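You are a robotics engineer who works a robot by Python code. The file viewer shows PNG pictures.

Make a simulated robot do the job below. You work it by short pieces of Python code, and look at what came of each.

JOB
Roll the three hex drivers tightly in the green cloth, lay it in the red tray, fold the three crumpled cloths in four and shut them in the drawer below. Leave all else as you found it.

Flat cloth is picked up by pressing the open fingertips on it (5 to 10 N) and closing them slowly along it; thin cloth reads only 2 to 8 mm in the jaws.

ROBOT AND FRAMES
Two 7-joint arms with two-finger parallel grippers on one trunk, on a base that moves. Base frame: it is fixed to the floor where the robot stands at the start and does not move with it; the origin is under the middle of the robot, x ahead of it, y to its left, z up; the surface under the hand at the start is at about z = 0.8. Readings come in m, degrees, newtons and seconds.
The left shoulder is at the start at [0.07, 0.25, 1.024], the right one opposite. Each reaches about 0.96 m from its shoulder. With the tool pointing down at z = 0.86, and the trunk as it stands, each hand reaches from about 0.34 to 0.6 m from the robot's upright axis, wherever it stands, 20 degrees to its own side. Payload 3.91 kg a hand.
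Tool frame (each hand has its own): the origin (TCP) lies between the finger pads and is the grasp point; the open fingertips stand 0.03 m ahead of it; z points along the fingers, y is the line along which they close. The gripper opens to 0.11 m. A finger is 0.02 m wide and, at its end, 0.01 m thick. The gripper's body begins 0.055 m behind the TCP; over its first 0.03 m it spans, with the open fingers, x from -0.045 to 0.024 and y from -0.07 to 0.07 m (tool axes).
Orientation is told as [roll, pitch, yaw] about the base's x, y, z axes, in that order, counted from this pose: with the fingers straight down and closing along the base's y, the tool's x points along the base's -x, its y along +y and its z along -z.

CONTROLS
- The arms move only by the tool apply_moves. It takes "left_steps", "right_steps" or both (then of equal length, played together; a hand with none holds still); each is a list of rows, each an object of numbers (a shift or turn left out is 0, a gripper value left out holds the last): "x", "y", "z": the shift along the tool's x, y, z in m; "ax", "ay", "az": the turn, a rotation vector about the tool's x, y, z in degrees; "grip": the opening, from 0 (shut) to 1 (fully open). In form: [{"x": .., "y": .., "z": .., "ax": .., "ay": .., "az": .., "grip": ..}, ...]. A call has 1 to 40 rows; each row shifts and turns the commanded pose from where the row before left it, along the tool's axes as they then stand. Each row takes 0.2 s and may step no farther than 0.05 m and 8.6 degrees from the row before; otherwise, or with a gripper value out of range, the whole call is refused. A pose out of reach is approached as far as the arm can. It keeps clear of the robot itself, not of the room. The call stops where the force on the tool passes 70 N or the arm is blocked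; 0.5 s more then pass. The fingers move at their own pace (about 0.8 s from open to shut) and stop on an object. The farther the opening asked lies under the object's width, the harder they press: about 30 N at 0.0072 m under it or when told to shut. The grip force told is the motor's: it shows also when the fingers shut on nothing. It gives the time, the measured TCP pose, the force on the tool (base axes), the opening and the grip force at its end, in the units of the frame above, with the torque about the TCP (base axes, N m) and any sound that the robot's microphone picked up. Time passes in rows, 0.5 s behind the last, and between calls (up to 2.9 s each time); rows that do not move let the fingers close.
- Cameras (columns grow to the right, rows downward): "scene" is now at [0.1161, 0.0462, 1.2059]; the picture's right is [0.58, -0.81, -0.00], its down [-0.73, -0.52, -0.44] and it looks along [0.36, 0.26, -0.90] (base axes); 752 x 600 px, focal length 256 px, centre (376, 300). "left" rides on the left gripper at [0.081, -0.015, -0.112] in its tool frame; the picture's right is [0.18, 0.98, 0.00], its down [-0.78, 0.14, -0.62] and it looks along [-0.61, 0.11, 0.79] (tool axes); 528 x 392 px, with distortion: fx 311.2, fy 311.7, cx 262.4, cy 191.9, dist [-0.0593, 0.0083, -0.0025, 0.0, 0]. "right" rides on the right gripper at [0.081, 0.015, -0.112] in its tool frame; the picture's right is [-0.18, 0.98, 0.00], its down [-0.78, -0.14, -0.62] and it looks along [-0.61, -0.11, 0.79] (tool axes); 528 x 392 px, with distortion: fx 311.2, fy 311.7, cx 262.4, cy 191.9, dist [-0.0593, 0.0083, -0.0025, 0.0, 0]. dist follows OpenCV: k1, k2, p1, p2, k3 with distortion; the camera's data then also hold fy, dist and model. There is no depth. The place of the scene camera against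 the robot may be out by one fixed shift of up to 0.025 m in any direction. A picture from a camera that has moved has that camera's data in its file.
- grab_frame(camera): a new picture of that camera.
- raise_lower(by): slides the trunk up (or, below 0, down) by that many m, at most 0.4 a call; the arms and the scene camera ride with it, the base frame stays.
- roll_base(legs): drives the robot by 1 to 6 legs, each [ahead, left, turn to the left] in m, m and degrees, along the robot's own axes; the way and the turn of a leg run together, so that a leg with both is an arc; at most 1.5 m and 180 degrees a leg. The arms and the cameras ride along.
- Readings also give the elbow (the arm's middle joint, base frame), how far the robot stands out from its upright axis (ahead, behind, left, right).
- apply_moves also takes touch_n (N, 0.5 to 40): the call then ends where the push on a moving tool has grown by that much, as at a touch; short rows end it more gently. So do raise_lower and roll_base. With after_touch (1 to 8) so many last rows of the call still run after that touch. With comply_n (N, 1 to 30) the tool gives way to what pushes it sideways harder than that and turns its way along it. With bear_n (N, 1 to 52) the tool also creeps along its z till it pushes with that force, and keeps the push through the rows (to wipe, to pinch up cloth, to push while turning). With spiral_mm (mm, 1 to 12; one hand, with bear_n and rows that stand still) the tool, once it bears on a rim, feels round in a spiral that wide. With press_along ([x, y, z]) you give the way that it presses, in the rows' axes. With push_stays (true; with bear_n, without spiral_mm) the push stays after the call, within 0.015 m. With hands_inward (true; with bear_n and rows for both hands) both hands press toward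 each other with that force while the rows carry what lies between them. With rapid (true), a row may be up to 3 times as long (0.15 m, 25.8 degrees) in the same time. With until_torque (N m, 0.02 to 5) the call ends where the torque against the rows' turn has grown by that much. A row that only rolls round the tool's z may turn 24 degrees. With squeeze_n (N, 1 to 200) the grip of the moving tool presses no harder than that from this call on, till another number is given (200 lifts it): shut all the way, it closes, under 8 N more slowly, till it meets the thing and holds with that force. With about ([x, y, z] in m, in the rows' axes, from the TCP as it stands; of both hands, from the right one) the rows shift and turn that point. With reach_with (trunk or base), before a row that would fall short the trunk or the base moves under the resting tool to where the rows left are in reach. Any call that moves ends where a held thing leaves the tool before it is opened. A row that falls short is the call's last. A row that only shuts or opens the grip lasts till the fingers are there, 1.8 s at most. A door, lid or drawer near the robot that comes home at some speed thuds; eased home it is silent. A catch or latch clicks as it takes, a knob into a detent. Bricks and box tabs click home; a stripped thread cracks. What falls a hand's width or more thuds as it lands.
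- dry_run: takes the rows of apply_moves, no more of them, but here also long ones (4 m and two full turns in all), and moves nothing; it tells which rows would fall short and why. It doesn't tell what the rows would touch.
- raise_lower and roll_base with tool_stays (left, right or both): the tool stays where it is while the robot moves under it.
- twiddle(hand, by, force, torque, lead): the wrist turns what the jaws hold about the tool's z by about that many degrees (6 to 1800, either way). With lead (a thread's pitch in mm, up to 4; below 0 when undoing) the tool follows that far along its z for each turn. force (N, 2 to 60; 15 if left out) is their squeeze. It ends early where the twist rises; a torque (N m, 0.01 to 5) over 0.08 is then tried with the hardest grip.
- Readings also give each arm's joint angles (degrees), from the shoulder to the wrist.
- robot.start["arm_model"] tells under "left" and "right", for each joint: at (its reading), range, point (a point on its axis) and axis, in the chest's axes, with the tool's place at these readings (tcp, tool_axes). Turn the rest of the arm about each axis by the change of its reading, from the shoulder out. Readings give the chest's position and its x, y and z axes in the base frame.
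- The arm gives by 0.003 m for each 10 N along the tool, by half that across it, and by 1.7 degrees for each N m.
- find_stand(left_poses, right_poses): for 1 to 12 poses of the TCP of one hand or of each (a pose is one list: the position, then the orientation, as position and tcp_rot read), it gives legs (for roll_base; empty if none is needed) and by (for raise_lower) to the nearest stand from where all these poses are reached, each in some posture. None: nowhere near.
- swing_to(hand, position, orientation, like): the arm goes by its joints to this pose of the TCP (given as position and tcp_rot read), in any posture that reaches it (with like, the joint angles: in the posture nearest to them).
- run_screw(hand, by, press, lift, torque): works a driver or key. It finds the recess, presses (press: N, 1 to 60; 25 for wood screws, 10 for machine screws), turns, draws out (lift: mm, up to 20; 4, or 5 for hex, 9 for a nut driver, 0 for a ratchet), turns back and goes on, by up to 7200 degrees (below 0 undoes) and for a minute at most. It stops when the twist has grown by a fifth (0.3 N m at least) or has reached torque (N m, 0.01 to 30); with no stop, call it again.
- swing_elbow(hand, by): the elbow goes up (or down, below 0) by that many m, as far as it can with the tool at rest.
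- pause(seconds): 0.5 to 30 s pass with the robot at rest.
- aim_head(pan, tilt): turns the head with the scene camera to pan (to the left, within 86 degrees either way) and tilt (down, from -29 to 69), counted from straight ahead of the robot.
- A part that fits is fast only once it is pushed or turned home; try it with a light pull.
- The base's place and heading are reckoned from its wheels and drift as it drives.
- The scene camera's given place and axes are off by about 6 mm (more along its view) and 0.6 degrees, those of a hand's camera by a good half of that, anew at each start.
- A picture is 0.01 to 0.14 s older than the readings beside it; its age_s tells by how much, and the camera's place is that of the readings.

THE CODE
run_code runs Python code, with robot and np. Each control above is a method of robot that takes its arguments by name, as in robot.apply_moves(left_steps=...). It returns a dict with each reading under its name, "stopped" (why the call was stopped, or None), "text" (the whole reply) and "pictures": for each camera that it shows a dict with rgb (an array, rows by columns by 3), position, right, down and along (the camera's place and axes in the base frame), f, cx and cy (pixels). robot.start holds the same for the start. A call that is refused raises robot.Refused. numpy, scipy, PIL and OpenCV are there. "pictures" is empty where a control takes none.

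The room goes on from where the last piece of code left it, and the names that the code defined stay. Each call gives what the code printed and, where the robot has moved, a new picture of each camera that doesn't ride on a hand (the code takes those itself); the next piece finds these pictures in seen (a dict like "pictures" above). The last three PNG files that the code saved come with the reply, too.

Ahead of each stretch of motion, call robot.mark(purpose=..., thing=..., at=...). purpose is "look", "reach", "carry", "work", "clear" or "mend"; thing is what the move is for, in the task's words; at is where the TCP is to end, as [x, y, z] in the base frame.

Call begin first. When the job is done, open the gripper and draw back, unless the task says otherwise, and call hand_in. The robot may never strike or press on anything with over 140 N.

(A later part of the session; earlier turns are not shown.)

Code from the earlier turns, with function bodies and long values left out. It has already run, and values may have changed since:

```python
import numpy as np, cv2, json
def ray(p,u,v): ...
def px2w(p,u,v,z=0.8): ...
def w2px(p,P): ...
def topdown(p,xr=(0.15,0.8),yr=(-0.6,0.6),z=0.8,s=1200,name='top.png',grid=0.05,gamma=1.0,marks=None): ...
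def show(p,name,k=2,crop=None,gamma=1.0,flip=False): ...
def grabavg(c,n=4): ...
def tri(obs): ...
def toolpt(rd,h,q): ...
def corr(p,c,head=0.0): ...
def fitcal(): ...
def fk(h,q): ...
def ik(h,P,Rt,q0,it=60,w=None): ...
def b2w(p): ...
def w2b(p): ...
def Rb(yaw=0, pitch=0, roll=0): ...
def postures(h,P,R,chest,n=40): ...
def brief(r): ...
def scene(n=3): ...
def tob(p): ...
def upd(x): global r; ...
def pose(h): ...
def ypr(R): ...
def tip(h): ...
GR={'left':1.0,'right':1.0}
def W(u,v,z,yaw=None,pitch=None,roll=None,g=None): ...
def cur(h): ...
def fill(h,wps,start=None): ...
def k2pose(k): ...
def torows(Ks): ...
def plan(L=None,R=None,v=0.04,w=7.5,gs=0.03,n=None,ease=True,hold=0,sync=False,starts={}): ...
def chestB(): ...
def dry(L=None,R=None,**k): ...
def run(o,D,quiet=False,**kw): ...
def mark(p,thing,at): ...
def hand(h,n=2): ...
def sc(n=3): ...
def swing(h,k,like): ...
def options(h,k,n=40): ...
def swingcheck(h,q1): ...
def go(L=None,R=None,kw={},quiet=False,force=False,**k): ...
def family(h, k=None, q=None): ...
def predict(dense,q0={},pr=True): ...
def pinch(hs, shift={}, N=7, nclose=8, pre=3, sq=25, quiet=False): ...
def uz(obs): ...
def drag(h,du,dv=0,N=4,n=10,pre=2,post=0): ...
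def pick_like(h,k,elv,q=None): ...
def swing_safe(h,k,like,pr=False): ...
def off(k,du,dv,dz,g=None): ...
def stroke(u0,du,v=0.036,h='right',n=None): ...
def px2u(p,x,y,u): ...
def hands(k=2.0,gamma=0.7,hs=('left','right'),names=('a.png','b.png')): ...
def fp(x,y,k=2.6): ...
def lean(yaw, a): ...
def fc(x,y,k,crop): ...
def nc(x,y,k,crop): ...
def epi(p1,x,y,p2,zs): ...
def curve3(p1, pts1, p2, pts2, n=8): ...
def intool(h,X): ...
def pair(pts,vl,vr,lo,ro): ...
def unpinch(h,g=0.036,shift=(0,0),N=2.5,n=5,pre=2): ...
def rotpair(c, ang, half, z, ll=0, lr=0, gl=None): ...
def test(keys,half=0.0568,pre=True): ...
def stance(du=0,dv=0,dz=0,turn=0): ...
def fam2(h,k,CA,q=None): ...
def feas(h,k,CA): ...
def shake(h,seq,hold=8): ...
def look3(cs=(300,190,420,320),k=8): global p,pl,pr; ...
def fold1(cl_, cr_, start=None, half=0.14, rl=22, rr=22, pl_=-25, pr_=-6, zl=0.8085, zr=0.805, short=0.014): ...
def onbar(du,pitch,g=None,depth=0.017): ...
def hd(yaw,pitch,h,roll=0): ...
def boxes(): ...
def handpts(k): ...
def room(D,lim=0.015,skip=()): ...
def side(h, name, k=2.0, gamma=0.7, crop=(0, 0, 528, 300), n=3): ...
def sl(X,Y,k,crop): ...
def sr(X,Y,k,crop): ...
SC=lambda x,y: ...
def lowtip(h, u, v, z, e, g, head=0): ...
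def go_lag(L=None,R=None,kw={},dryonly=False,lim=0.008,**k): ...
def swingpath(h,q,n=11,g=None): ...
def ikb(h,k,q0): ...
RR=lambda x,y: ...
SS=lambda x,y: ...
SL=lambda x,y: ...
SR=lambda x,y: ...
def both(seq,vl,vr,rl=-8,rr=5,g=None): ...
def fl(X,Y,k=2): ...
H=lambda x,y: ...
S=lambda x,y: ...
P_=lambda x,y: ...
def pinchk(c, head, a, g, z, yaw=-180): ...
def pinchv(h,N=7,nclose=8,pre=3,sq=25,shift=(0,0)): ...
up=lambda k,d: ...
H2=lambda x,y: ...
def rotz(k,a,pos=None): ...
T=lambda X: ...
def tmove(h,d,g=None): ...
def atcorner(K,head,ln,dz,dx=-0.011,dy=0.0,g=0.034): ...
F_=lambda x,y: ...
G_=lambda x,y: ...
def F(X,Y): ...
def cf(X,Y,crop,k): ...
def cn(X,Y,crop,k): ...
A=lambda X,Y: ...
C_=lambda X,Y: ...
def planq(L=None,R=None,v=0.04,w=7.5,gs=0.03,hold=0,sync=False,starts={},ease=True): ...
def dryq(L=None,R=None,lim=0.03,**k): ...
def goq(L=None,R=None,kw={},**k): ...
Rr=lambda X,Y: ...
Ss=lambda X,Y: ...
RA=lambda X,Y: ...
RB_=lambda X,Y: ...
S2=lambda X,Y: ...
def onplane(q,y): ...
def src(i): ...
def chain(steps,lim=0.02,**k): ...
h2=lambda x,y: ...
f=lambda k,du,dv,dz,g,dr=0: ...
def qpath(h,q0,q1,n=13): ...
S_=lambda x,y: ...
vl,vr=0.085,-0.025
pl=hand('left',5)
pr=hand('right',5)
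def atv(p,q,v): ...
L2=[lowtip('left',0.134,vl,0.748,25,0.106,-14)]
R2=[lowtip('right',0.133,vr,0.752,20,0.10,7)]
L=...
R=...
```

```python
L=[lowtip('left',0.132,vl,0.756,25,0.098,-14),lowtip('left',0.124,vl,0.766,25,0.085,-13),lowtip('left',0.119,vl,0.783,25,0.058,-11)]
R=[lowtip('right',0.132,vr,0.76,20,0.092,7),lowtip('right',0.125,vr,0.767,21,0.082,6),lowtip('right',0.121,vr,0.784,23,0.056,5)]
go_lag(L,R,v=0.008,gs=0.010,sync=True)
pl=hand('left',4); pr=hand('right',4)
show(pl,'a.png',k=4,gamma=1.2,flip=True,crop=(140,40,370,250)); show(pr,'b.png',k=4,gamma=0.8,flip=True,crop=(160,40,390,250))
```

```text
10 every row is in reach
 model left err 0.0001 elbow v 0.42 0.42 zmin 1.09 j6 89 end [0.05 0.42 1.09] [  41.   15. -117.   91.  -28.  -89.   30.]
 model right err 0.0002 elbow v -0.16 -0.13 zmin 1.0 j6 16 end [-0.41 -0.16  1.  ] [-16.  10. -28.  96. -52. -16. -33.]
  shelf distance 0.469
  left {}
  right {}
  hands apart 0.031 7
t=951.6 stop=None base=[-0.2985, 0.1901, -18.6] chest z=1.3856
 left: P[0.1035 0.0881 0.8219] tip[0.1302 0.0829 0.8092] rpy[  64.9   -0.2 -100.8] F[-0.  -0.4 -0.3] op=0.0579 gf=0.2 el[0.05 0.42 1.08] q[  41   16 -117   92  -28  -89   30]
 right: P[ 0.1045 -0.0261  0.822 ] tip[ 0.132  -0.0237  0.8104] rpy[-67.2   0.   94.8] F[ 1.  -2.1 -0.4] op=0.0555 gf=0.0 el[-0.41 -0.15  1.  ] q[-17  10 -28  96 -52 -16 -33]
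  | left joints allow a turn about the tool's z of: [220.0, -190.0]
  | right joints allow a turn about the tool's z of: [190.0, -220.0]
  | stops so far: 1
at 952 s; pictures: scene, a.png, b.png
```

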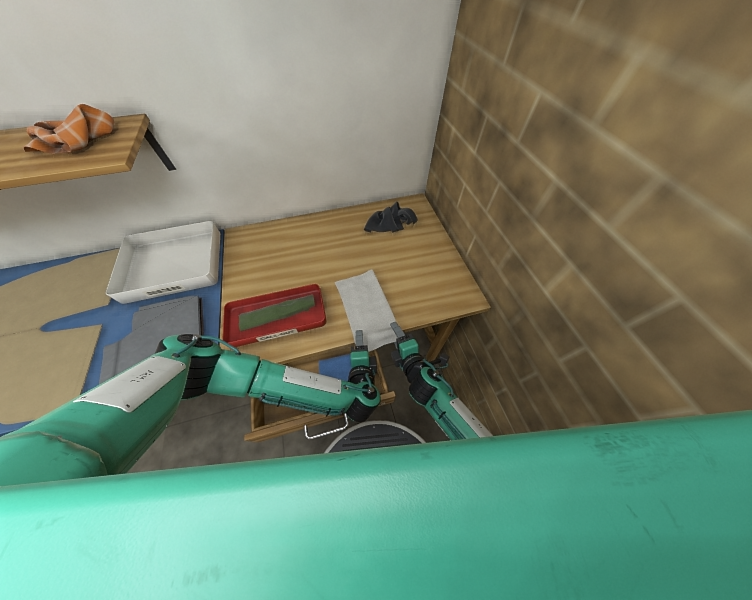

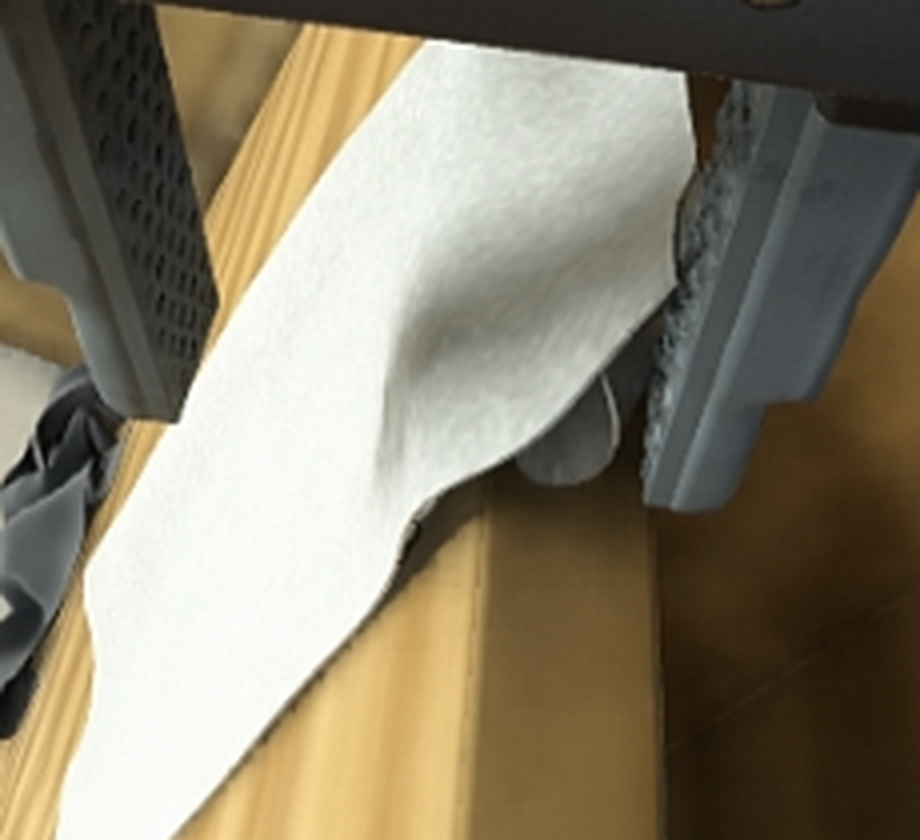

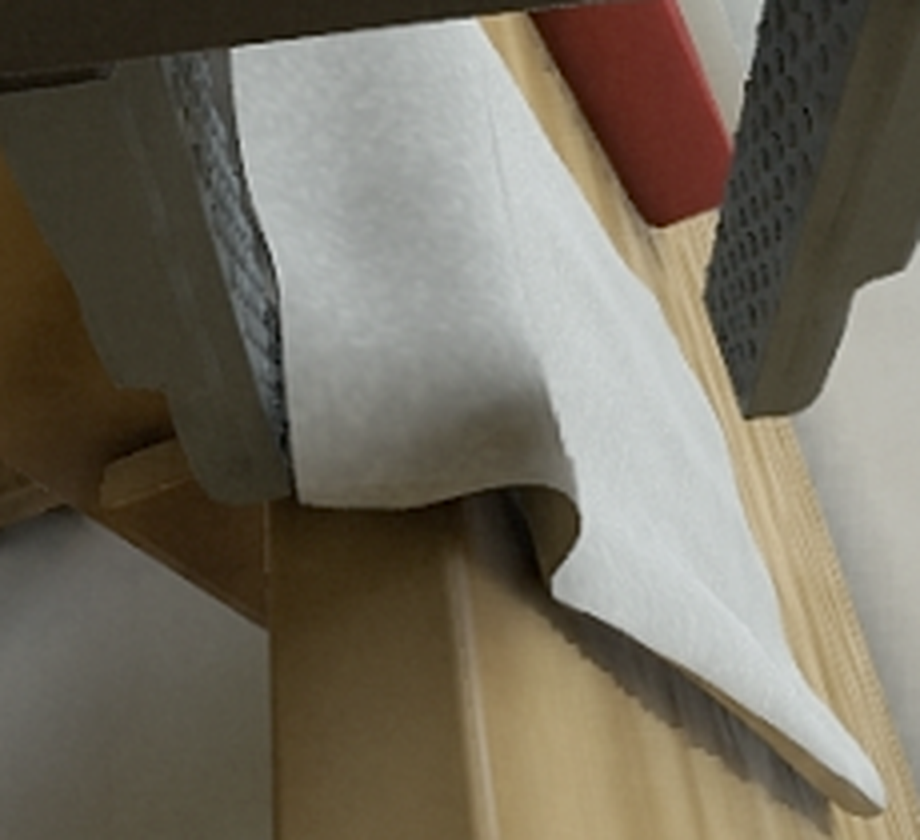

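```python
cR=(160,40,390,250); cL=(140,40,370,250)
for q in [(298,502),(400,509),(530,485),(580,520),(552,592)]: print('R side',q,atv(pr,cf(*q,cR,4),-0.040))
P,R_=pose('right'); o=np.array(pr['position'])
for q in [(292,440),(282,300),(270,240),(245,150)]: print('R edge',q,onplane(q,0.0278) if False else '',[ (lambda X:(X.round(3),intool('right',X).round(3)))(atv(pr,cf(*q,cR,4),v)) for v in (-0.03,-0.02,-0.01)])
for q in [(678,288),(600,372),(540,440),(430,500),(520,455),(560,487),(615,430),(603,375)]: print('L side',q,atv(pl,cf(*q,cL,4),0.097),atv(pl,cf(*q,cL,4),0.093))
p=sc(8); show(p,'c.png',k=12,crop=(340,305,420,370),gamma=0.9)
```

```text
R side (298, 502) [ 0.1107 -0.04    0.7895]
R side (400, 509) [ 0.1192 -0.04    0.7981]
R side (530, 485) [ 0.1239 -0.04    0.8129]
R side (580, 520) [ 0.1355 -0.04    0.8149]
R side (552, 592) [ 0.1513 -0.04    0.8047]
R edge (292, 440)  [(array([ 0.113, -0.03 ,  0.788]), array([ 0.005,  0.028, -0.01 ])), (array([ 0.126, -0.02 ,  0.78 ]), array([-0.004,  0.03 ,  0.006])), (array([ 0.139, -0.01 ,  0.773]), array([-0.013,  0.031,  0.022]))]
R edge (282, 300)  [(array([ 0.09, -0.03,  0.8 ]), array([ 0.003,  0.026, -0.036])), (array([ 0.1  , -0.02 ,  0.794]), array([-0.006,  0.027, -0.023])), (array([ 0.11 , -0.01 ,  0.789]), array([-0.016,  0.028, -0.011]))]
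R edge (270, 240)  [(array([ 0.081, -0.03 ,  0.804]), array([ 0.002,  0.026, -0.045])), (array([ 0.09 , -0.02 ,  0.799]), array([-0.007,  0.027, -0.034])), (array([ 0.1  , -0.01 ,  0.793]), array([-0.016,  0.028, -0.022]))]
R edge (245, 150)  [(array([ 0.069, -0.03 ,  0.809]), array([ 0.001,  0.026, -0.058])), (array([ 0.077, -0.02 ,  0.804]), array([-0.008,  0.027, -0.048])), (array([ 0.085, -0.01 ,  0.799]), array([-0.018,  0.028, -0.037]))]
L side (678, 288) [0.0845 0.097  0.802 ] [0.0877 0.093  0.7996]
L side (600, 372) [0.0995 0.097  0.8019] [0.1033 0.093  0.7995]
L side (540, 440) [0.1132 0.097  0.8015] [0.1176 0.093  0.7991]
L side (430, 500) [0.1309 0.097  0.8069] [0.1361 0.093  0.8048]
L side (520, 455) [0.1169 0.097  0.802 ] [0.1215 0.093  0.7997]
L side (560, 487) [0.1196 0.097  0.795 ] [0.1243 0.093  0.7923]
L side (615, 430) [0.107  0.097  0.7952] [0.1111 0.093  0.7926]
L side (603, 375) [0.0998 0.097  0.8013] [0.1036 0.093  0.7989]
at 952 s; pictures: c.png
```

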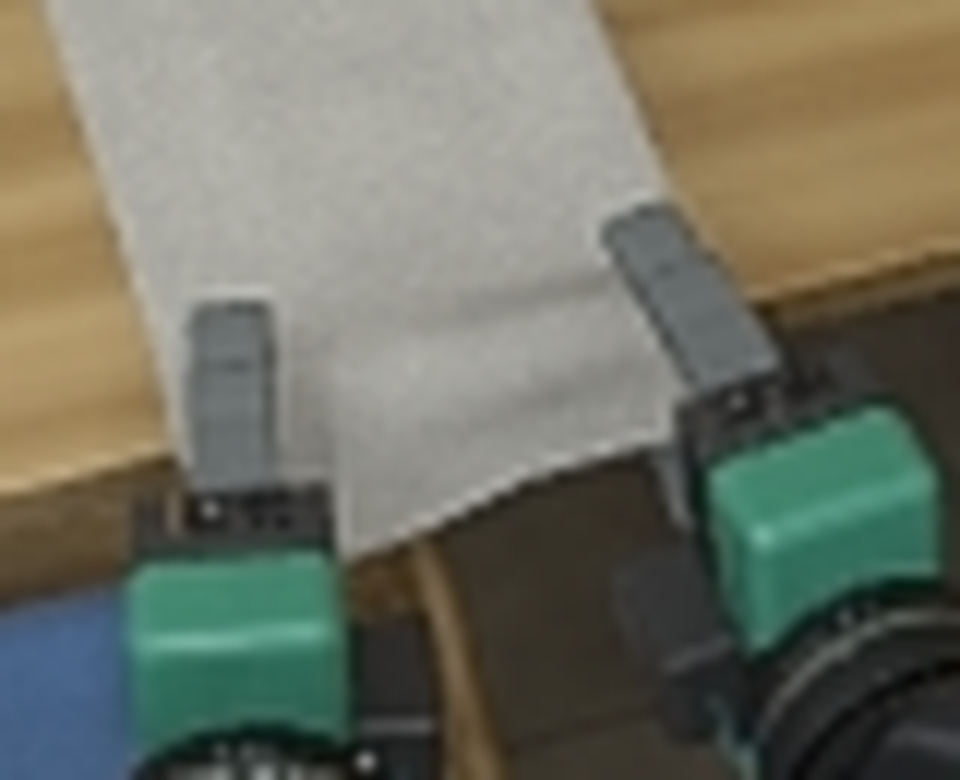

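```python
L=[lowtip('left',0.114,vl,0.798,25,0.044,-10),lowtip('left',0.111,vl,0.815,25,0.034,-9)]
R=[lowtip('right',0.117,vr,0.799,22,0.046,5),lowtip('right',0.115,vr,0.817,21,0.038,5)]
go_lag(L,R,v=0.008,gs=0.010,sync=True)
pl=hand('left',4); pr=hand('right',4)
show(pl,'a.png',k=4,gamma=1.2,flip=True,crop=cL); show(pr,'b.png',k=4,gamma=0.8,flip=True,crop=cR)
```

```text
8 every row is in reach
 model left err 0.0001 elbow v 0.42 0.42 zmin 1.09 j6 93 end [0.05 0.42 1.09] [  41.   16. -116.   95.  -28.  -93.   28.]
 model right err 0.0 elbow v -0.16 -0.15 zmin 1.0 j6 17 end [-0.42 -0.16  1.01] [-19.  11. -28. 100. -52. -17. -34.]
  shelf distance 0.481
  left {}
  right {}
  hands apart 0.031 5
t=953.7 stop=None base=[-0.2985, 0.1901, -18.6] chest z=1.3852
 left: P[0.0913 0.088  0.8431] tip[0.1182 0.0837 0.8306] rpy[ 65.3   0.3 -99.2] F[ 0.4 -0.5 -0.2] op=0.033 gf=0.0 el[0.05 0.42 1.09] q[  41   16 -116   96  -28  -94   28]
 right: P[ 0.0938 -0.0273  0.8447] tip[ 0.1217 -0.0249  0.834 ] rpy[-69.1  -0.2  94.8] F[ 0.8 -1.9 -0.8] op=0.039 gf=0.2 el[-0.43 -0.16  1.01] q[-19  10 -27 100 -53 -16 -33]
  | left joints allow a turn about the tool's z of: [230.0, -190.0]
  | right joints allow a turn about the tool's z of: [190.0, -220.0]
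  | stops so far: 1
at 954 s; pictures: scene, a.png, b.png
```

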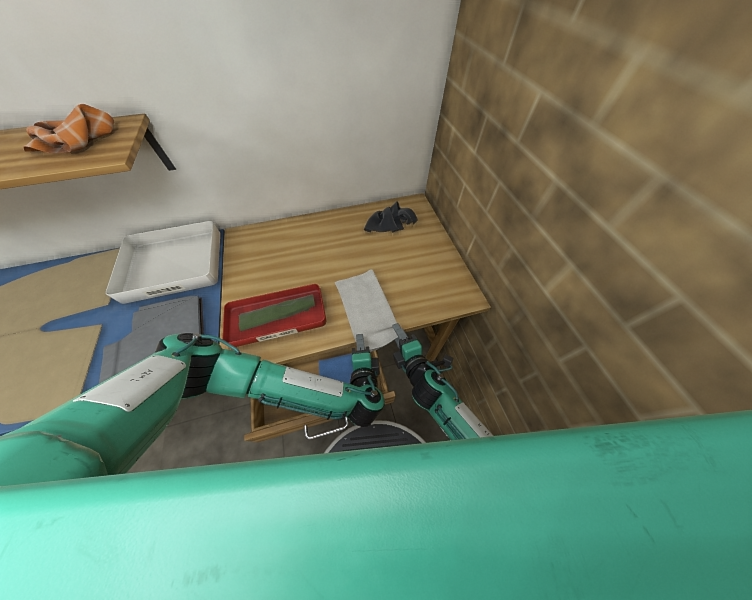

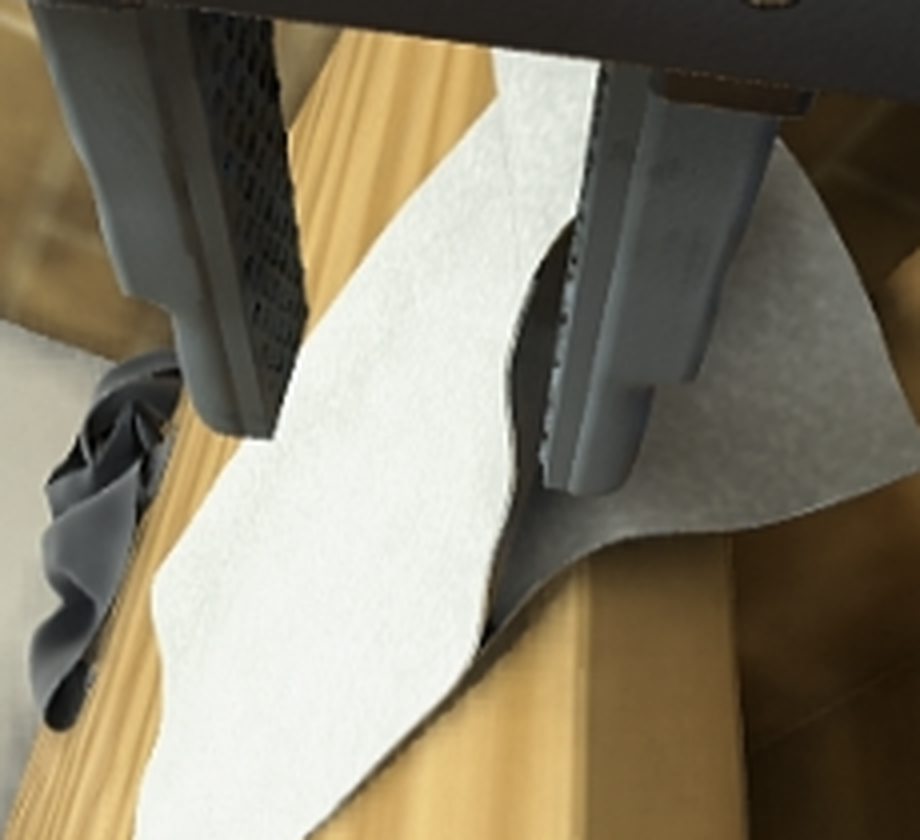

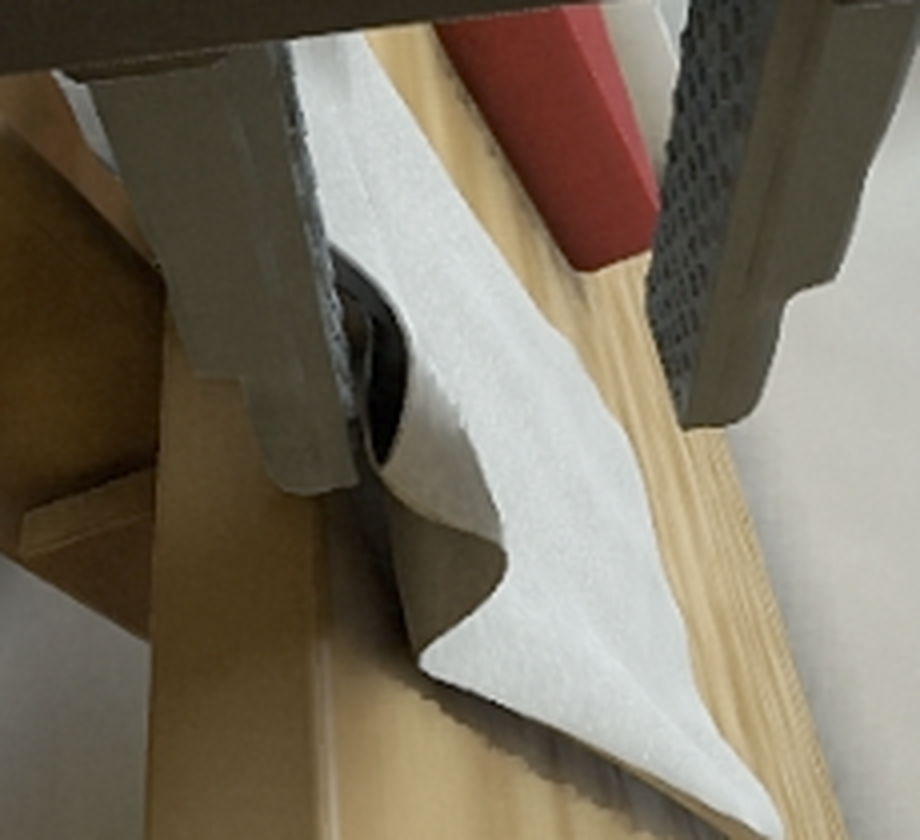

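```python
for q in [(380,470),(440,520),(505,545),(420,662)]: 
    X=atv(pr,cf(*q,cR,4),-0.038); print('R side',q,X,intool('right',X).round(3))
for q in [(410,340),(372,325),(362,400),(330,245),(340,295)]: print('R edge',q,[ (intool('right',atv(pr,cf(*q,cR,4),v)).round(3)) for v in (-0.035,-0.028,-0.02,-0.01)])
P,R_=pose('right')
for x in (-0.01,0.01):
    for z in (0.03,0.02,0.01): print(x,z,((np.array([cR[2],cR[3]])-w2px(pr,P+R_@np.array([x,0.0195,z]))-0.5)*4).round())
p=sc(8); show(p,'c.png',k=12,crop=(340,305,420,370),gamma=0.9); show(pl,'a.png',k=2,gamma=1.1,flip=True)
```

```text
R side (380, 470) [ 0.1049 -0.038   0.8213] [ 0.012  0.018 -0.012]
R side (440, 520) [ 0.1196 -0.038   0.8225] [0.013 0.012 0.001]
R side (505, 545) [ 0.1307 -0.038   0.8269] [0.014 0.004 0.01 ]
R side (420, 662) [ 0.1557 -0.038   0.8031] [0.016 0.017 0.042]
R edge (410, 340) [array([ 0.007,  0.013, -0.032]), array([ 0.001,  0.013, -0.022]), array([-0.006,  0.012, -0.011]), array([-0.015,  0.012,  0.003])]
R edge (372, 325) [array([ 0.007,  0.017, -0.035]), array([ 0.001,  0.017, -0.026]), array([-0.007,  0.017, -0.015]), array([-0.016,  0.017, -0.002])]
R edge (362, 400) [array([ 0.008,  0.019, -0.022]), array([ 0.002,  0.019, -0.011]), array([-0.005,  0.02 ,  0.   ]), array([-0.014,  0.02 ,  0.015])]
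R edge (330, 245) [array([ 0.006,  0.019, -0.048]), array([-0.001,  0.02 , -0.04 ]), array([-0.008,  0.02 , -0.03 ]), array([-0.017,  0.021, -0.019])]
R edge (340, 295) [array([ 0.006,  0.019, -0.04 ]), array([ 0.   ,  0.02 , -0.031]), array([-0.007,  0.02 , -0.021]), array([-0.016,  0.02 , -0.009])]
-0.01 0.03 [359. 370.]
-0.01 0.02 [351. 329.]
-0.01 0.01 [343. 283.]
0.01 0.03 [376. 505.]
0.01 0.02 [369. 468.]
0.01 0.01 [361. 426.]
at 954 s; pictures: c.png, a.png
```

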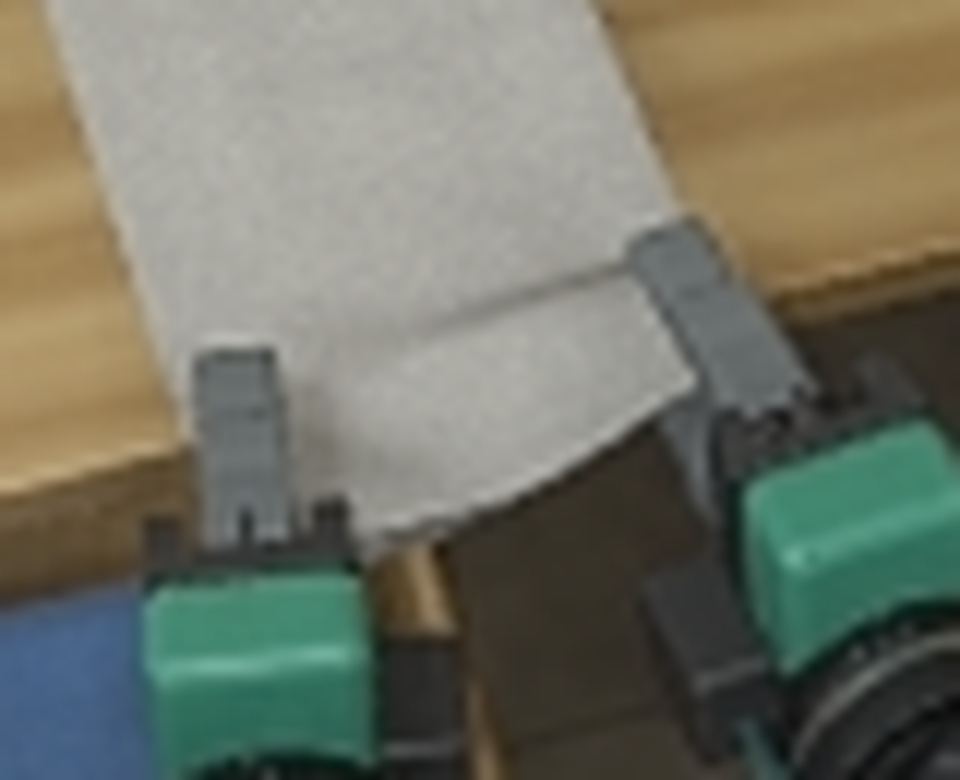

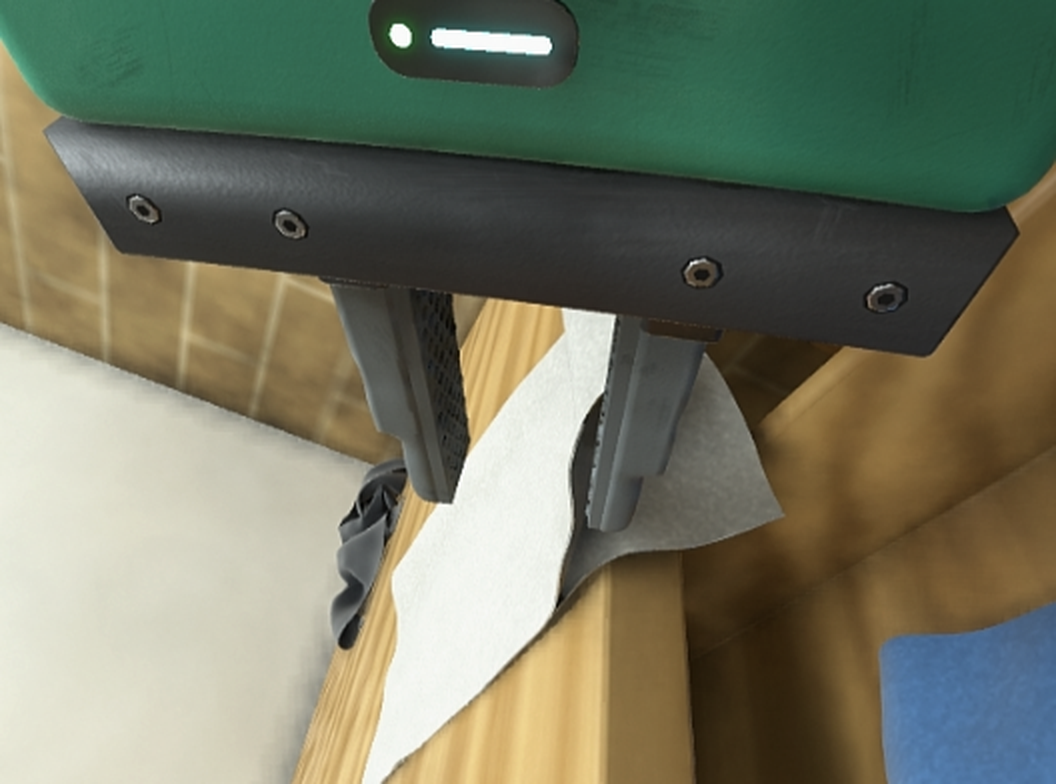

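```python
print([atv(pl,F(785,517),v) for v in (0.092,0.096,0.1)], atv(pl,F(750,420),0.07))
R=[lowtip('right',0.115,vr,0.816,21,0.02,5),lowtip('right',0.114,vr,0.814,21,0.0,5)]
L=[lowtip('left',0.085,vl+0.004,0.805,27,0.045,-10),lowtip('left',0.072,vl+0.009,0.782,28,0.07,-12),lowtip('left',0.078,vl+0.01,0.758,28,0.10,-13),lowtip('left',0.098,vl+0.006,0.750,27,0.106,-14),lowtip('left',0.122,vl-0.001,0.750,25,0.106,-14)]
o,D=go_lag(L,R,v=0.012,gs=0.012,dryonly=True,lim=0.02)
```

```text
[array([0.0849, 0.092 , 0.7774]), array([0.0811, 0.096 , 0.7816]), array([0.0773, 0.1   , 0.7859])] [0.0792 0.07   0.7886]
15 every row is in reach
 model left err 0.0002 elbow v 0.42 0.43 zmin 1.08 j6 94 end [0.06 0.42 1.09] [  42.   16. -118.   89.  -29.  -84.   31.]
 model right err 0.0001 elbow v -0.16 -0.13 zmin 1.01 j6 16 end [-0.43 -0.13  1.01] [-21.   7. -24.  97. -57. -11. -32.]
  shelf distance 0.474
  left {'body/drawer front': (0.0122, 7), 'body/drawer right': (0.0087, 12)}
  right {'fingers/bench': (0.0196, 5)}
  hands apart 0.031 0
at 954 s; pictures: scene
```

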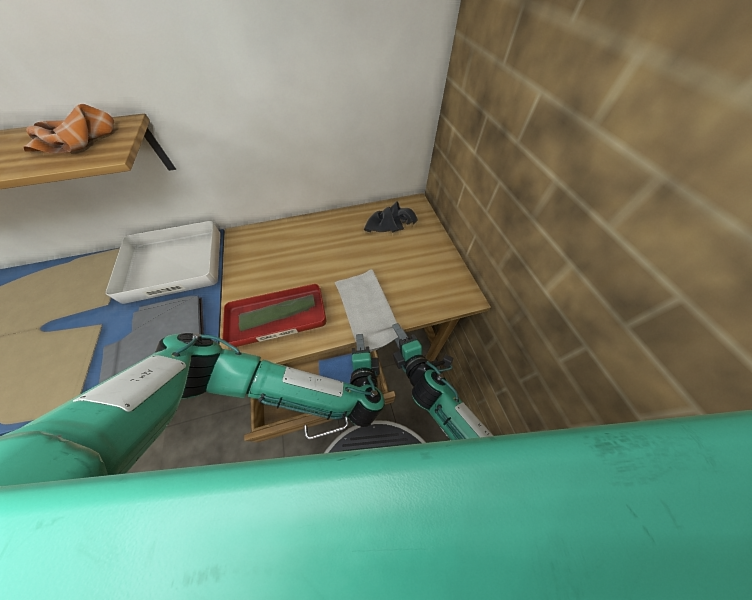

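```python
rc=lowtip('right',0.114,vr,0.814,21,0.0,5)
L=[lowtip('left',0.108,vl,0.815,25,0.036,-9),lowtip('left',0.078,vl+0.005,0.808,27,0.05,-10),lowtip('left',0.064,vl+0.011,0.785,29,0.075,-12),lowtip('left',0.072,vl+0.012,0.760,29,0.10,-13),lowtip('left',0.098,vl+0.006,0.750,27,0.106,-14),lowtip('left',0.122,vl-0.001,0.750,25,0.106,-14)]
go_lag(L,[rc]*6,v=0.012,gs=0.010,sync=True,lim=0.015,kw=dict(squeeze_n=200))
look3(cs=(310,290,430,390),k=8)
```

```text
20 every row is in reach
 model left err 0.0002 elbow v 0.42 0.43 zmin 1.08 j6 95 end [0.06 0.42 1.09] [  42.   16. -118.   89.  -29.  -84.   31.]
 model right err 0.0001 elbow v -0.16 -0.13 zmin 1.01 j6 16 end [-0.43 -0.13  1.01] [-21.   7. -24.  97. -57. -11. -32.]
  shelf distance 0.474
  left {'body/drawer front': (0.0123, 12), 'body/drawer right': (0.0087, 17)}
  right {}
  hands apart 0.031 0
t=957.6 stop=None base=[-0.2985, 0.1901, -18.6] chest z=1.3849
 left: P[0.1177 0.0844 0.8105] tip[0.144  0.0779 0.7977] rpy[  64.8    0.1 -104.1] F[ 0.1 -0.3  0.1] op=0.1068 gf=0.0 el[0.06 0.42 1.09] q[  42   16 -118   89  -29  -84   30]
 right: P[ 0.0865 -0.0275  0.8255] tip[ 0.1144 -0.025   0.8147] rpy[-68.8   0.   95.2] F[ 0.7 -2.  -0.5] op=0.0021 gf=19.3 el[-0.43 -0.14  1.01] q[-21   8 -24  98 -56 -12 -32]
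  | left joints allow a turn about the tool's z of: [220.0, -190.0]
  | right joints allow a turn about the tool's z of: [230.0, -220.0]
  | stops so far: 1
at 958 s; pictures: scene, a.png, b.png, c.png
```

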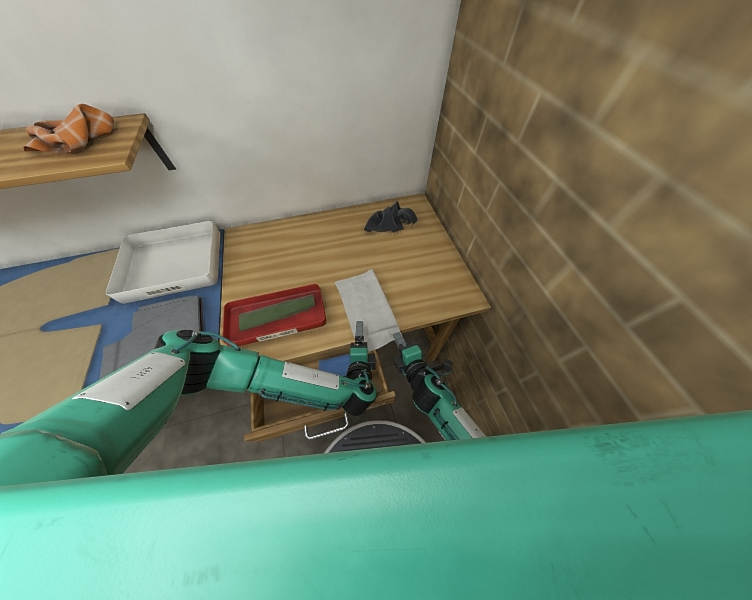

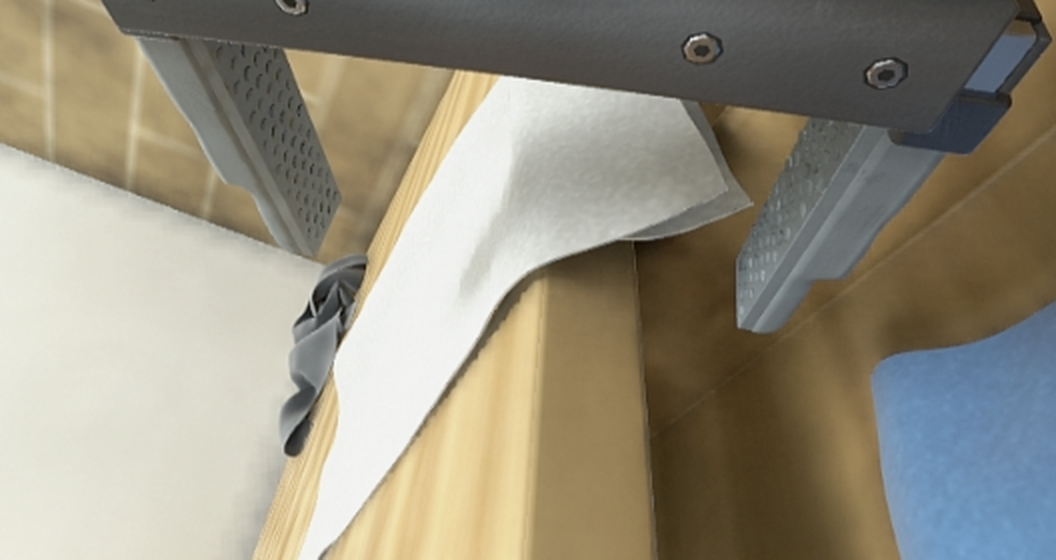

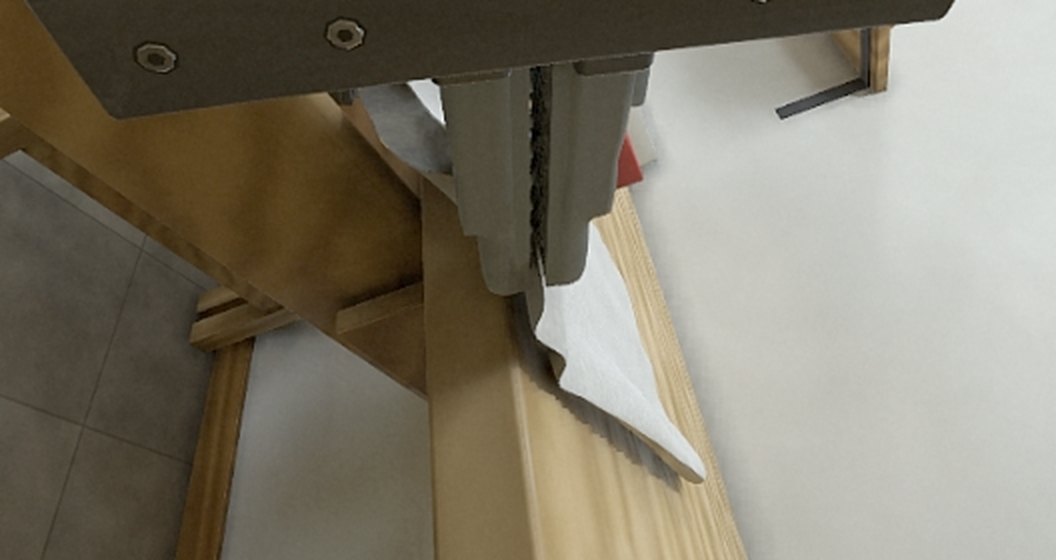

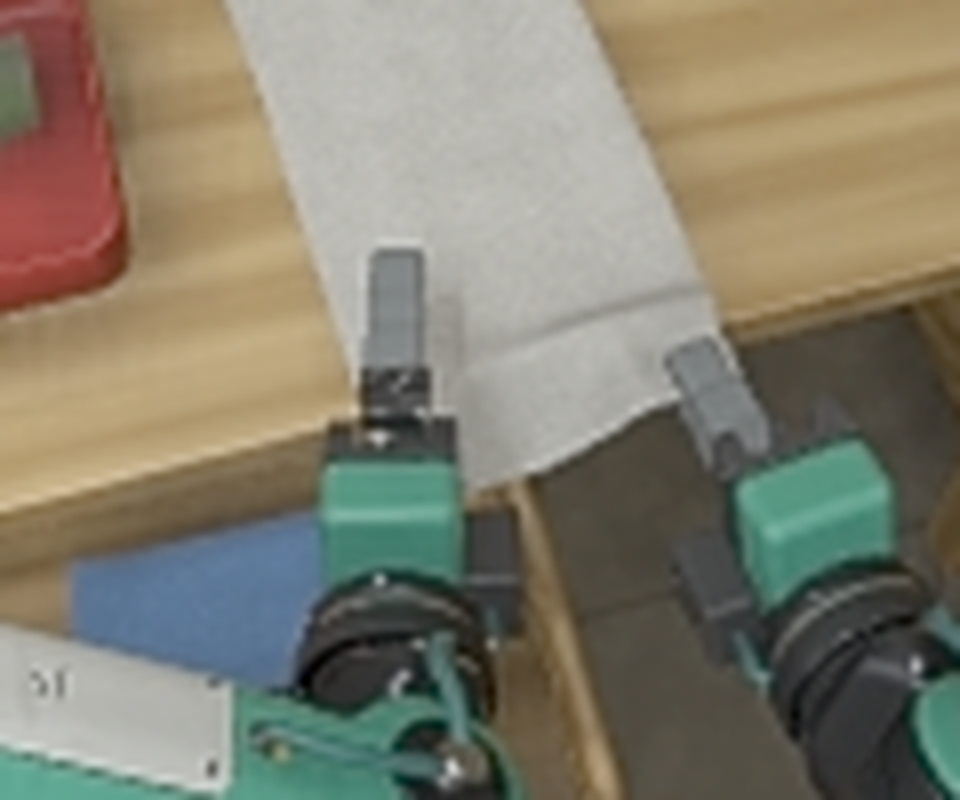

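```python
print('side at bench edge',px2w(pl,*fl(540,268),0.805).round(4),px2w(pl,*fl(480,345),0.803).round(4),px2w(pl,*fl(400,465),0.803).round(4))
for q in [(728,188),(752,204),(650,240)]: print(q,[atv(pl,fl(*q),v) for v in (0.088,0.092,0.096)])
```

```text
side at bench edge [0.1206 0.1017 0.805 ] [0.1576 0.0976 0.803 ] [0.214  0.1059 0.803 ]
(728, 188) [array([0.0921, 0.088 , 0.7762]), array([0.0898, 0.092 , 0.7789]), array([0.0874, 0.096 , 0.7816])]
(752, 204) [array([0.0931, 0.088 , 0.769 ]), array([0.0907, 0.092 , 0.772 ]), array([0.0883, 0.096 , 0.775 ])]
(650, 240) [array([0.1132, 0.088 , 0.7816]), array([0.11  , 0.092 , 0.7841]), array([0.1068, 0.096 , 0.7866])]
at 958 s; pictures: none, as the robot has not moved
```

```python
L=[lowtip('left',0.122,vl-0.001,0.764,25,0.085,-13),lowtip('left',0.119,vl-0.001,0.781,25,0.052,-11),lowtip('left',0.116,vl-0.001,0.792,25,0.026,-10),lowtip('left',0.114,vl-0.001,0.80,25,0.0,-9)]
go_lag(L,v=0.008,gs=0.009,kw=dict(squeeze_n=200))
pl=hand('left',4); p=sc(4)
show(pl,'a.png',k=4,gamma=1.2,flip=True,crop=cL); show(p,'c.png',k=8,crop=(310,290,430,390),gamma=0.9); print(GR)
```

```text
17 every row is in reach
 model left err 0.0 elbow v 0.41 0.42 zmin 1.08 j6 91 end [0.04 0.41 1.08] [  39.   14. -117.   90.  -29.  -91.   31.]
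  shelf distance 0.474
  left {'body/drawer right': (0.0078, 14)}
t=961.4 stop=None base=[-0.2985, 0.1901, -18.6] chest z=1.3857
 left: P[0.0873 0.0886 0.8124] tip[0.1141 0.0842 0.7997] rpy[ 64.9  -0.4 -99.1] F[ 0.2 -0.5  0.1] op=0.0021 gf=30.1 el[0.04 0.41 1.08] q[  39   14 -117   90  -29  -91   31]
 right: P[ 0.0866 -0.0275  0.8255] tip[ 0.1145 -0.025   0.8147] rpy[-68.8   0.   95.2] F[ 0.7 -1.7 -0.5] op=0.0021 gf=19.0 el[-0.43 -0.14  1.01] q[-21   8 -24  98 -57 -12 -32]
  | left joints allow a turn about the tool's z of: [230.0, -170.0]
  | stops so far: 1
{'left': 0.0, 'right': 0.0}
at 961 s; pictures: scene, a.png, c.png
```

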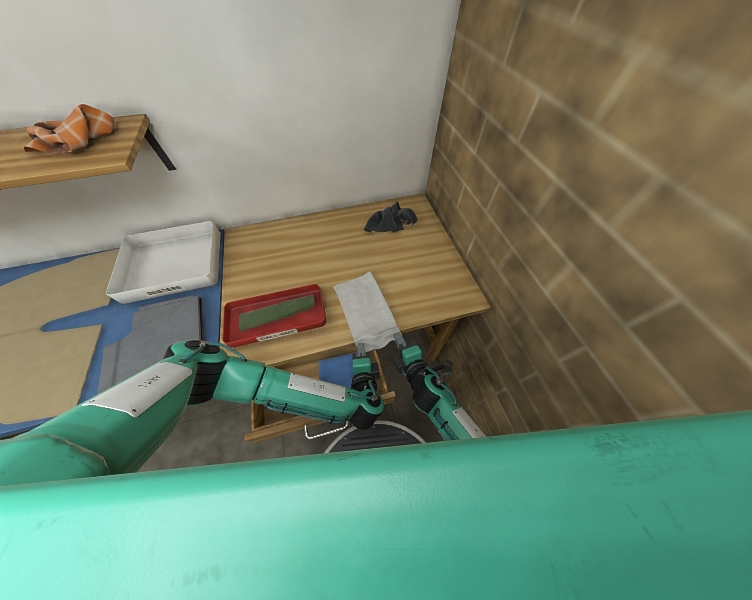

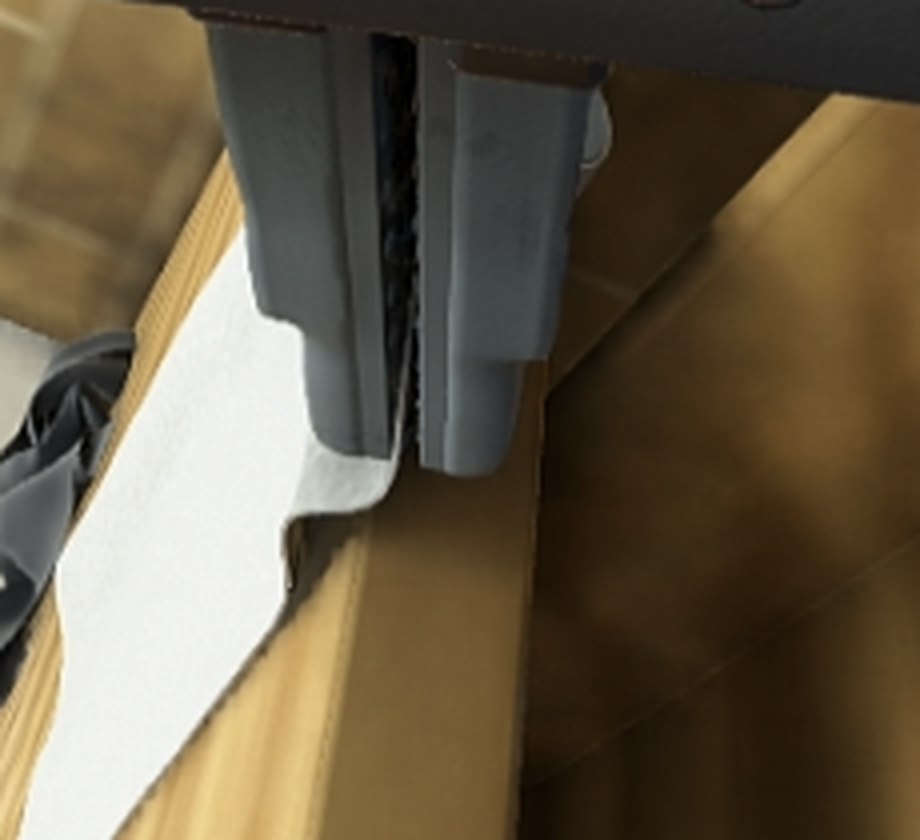

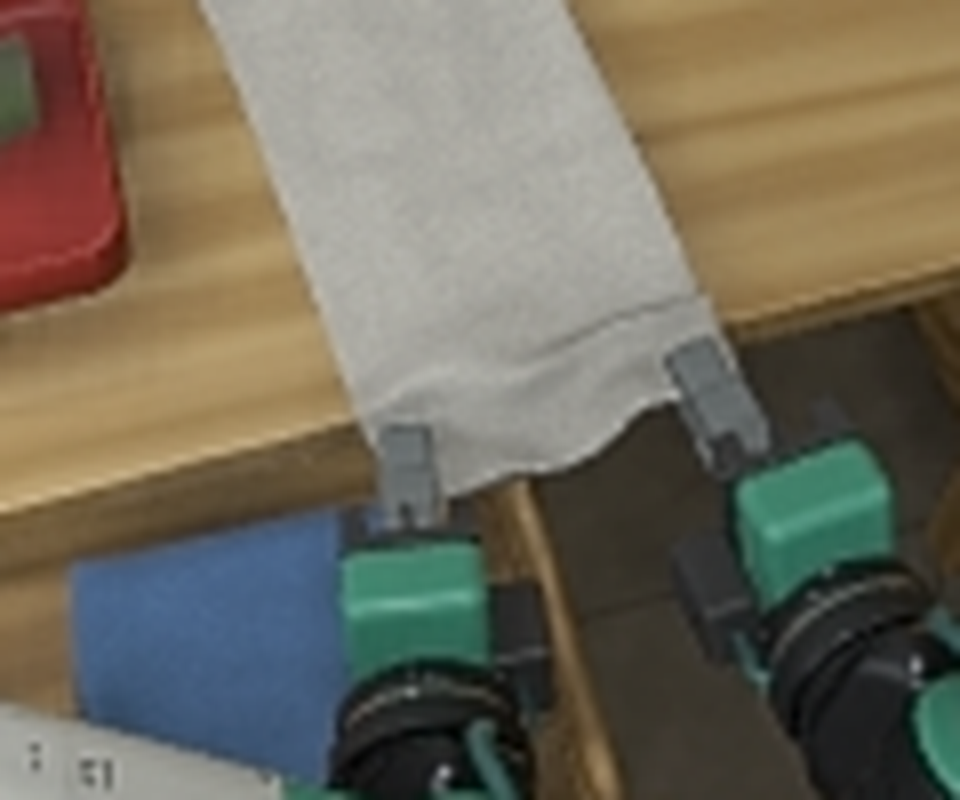

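```python
topdown(p,(0.06,0.44),(-0.12,0.2),0.804,2400,'c.png',0.02,0.9)
seq=[(0.108,0.853,-56,0.002),(0.084,0.91,-38,0.004),(0.057,0.946,-20,0.005),(0.082,0.937,-11,0.006),(0.11,0.921,0,0.007),(0.152,0.897,8,0.009)]
L,R=both(seq,0.085,-0.024,rl=-13,rr=0)
for k,fr in zip(L,(0.5,0.8,1,1,1,0.8)):
    zt=Rb(*k[3:6])[:,2]; k[0]+=0.015*fr*zt[0]; k[2]+=0.015*fr*zt[2]
o,D=dry(L,R,v=0.015,sync=True); room(D,0.02)
```

```text
21 rows: every row is in reach
 model left err 0.0001 elbow v 0.41 0.51 zmin 1.08 j6 91 end [0.11 0.5  1.19] [ 56.  29. -90.  97.  68. -66. -10.]
 model right err 0.0001 elbow v -0.21 -0.14 zmin 0.99 j6 114 end [-0.14 -0.18  1.03] [  24.    7.  -38.   92.   25. -113.  -59.]
  shelf distance 0.394
  left {'body/drawer front': (0.0124, 0), 'body/drawer right': (0.008, 0), 'fingers/bench': (0.0134, 0)}
  right {'fingers/bench': (0.0196, 0)}
  hands apart 0.034 0
at 961 s; pictures: scene, c.png
```

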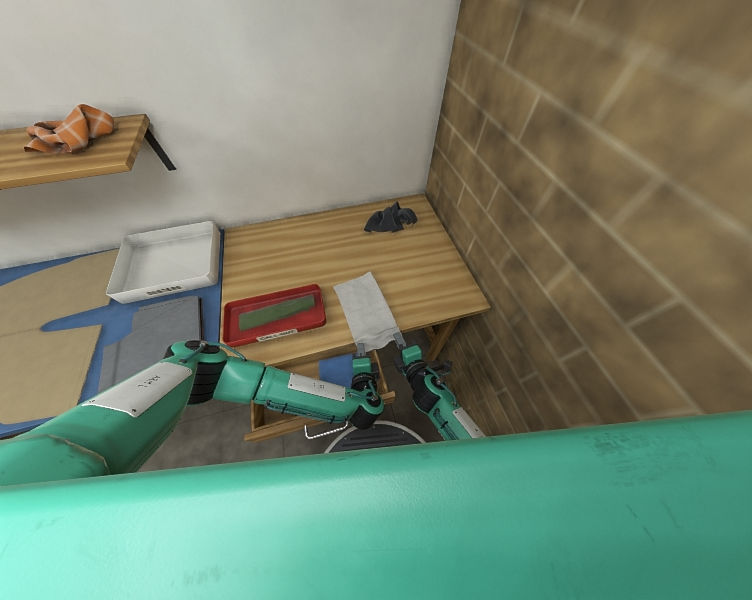

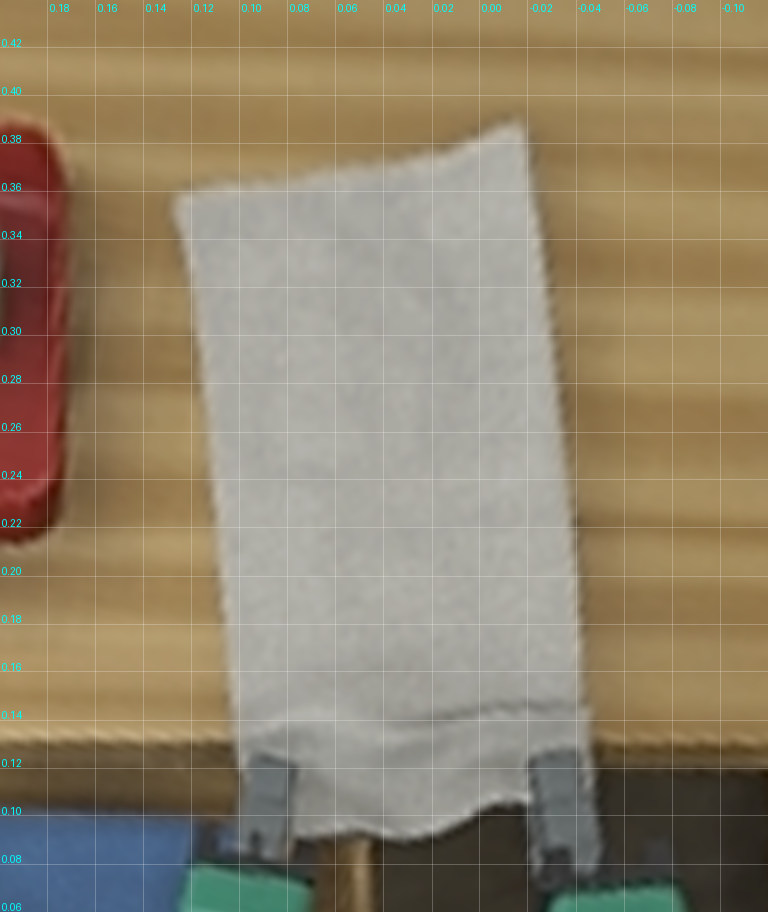

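```python
L,R=both(seq,0.085,-0.024,rl=-13,rr=0)
for k,fr in zip(L,(0.4,0.8,1,1,1,0.8)):
    zt=Rb(*k[3:6])[:,2]; k[0]+=0.02*fr*zt[0]; k[2]+=0.02*fr*zt[2]
mark('work','white cloth: second fold',[0.15,0.094,0.88])
go(L,R,v=0.014,sync=True,hold=1)
look3(cs=(280,220,460,400),k=5)
```

```text
t=966.4 stop=None base=[-0.2985, 0.1901, -18.6] chest z=1.3848
 left: P[0.1538 0.101  0.9111] tip[0.1499 0.0943 0.8821] rpy[ -7.9 -12.7 -88.2] F[ 0.1 -0.7 -0.5] op=0.0021 gf=30.1 el[0.11 0.5  1.18] q[ 55  29 -89  98  67 -67 -10]
 right: P[ 0.1555 -0.014   0.9265] tip[ 0.1515 -0.014   0.8968] rpy[ 7.7  0.  90.2] F[-0.3  0.1  0. ] op=0.0021 gf=19.2 el[-0.14 -0.17  1.02] q[  22    6  -35   94   21 -115  -62]
  | left joints allow a turn about the tool's z of: [170.0, -230.0]
  | right joints allow a turn about the tool's z of: [230.0, -140.0]
  | stops so far: 1
at 967 s; pictures: scene, a.png, b.png, c.png
```

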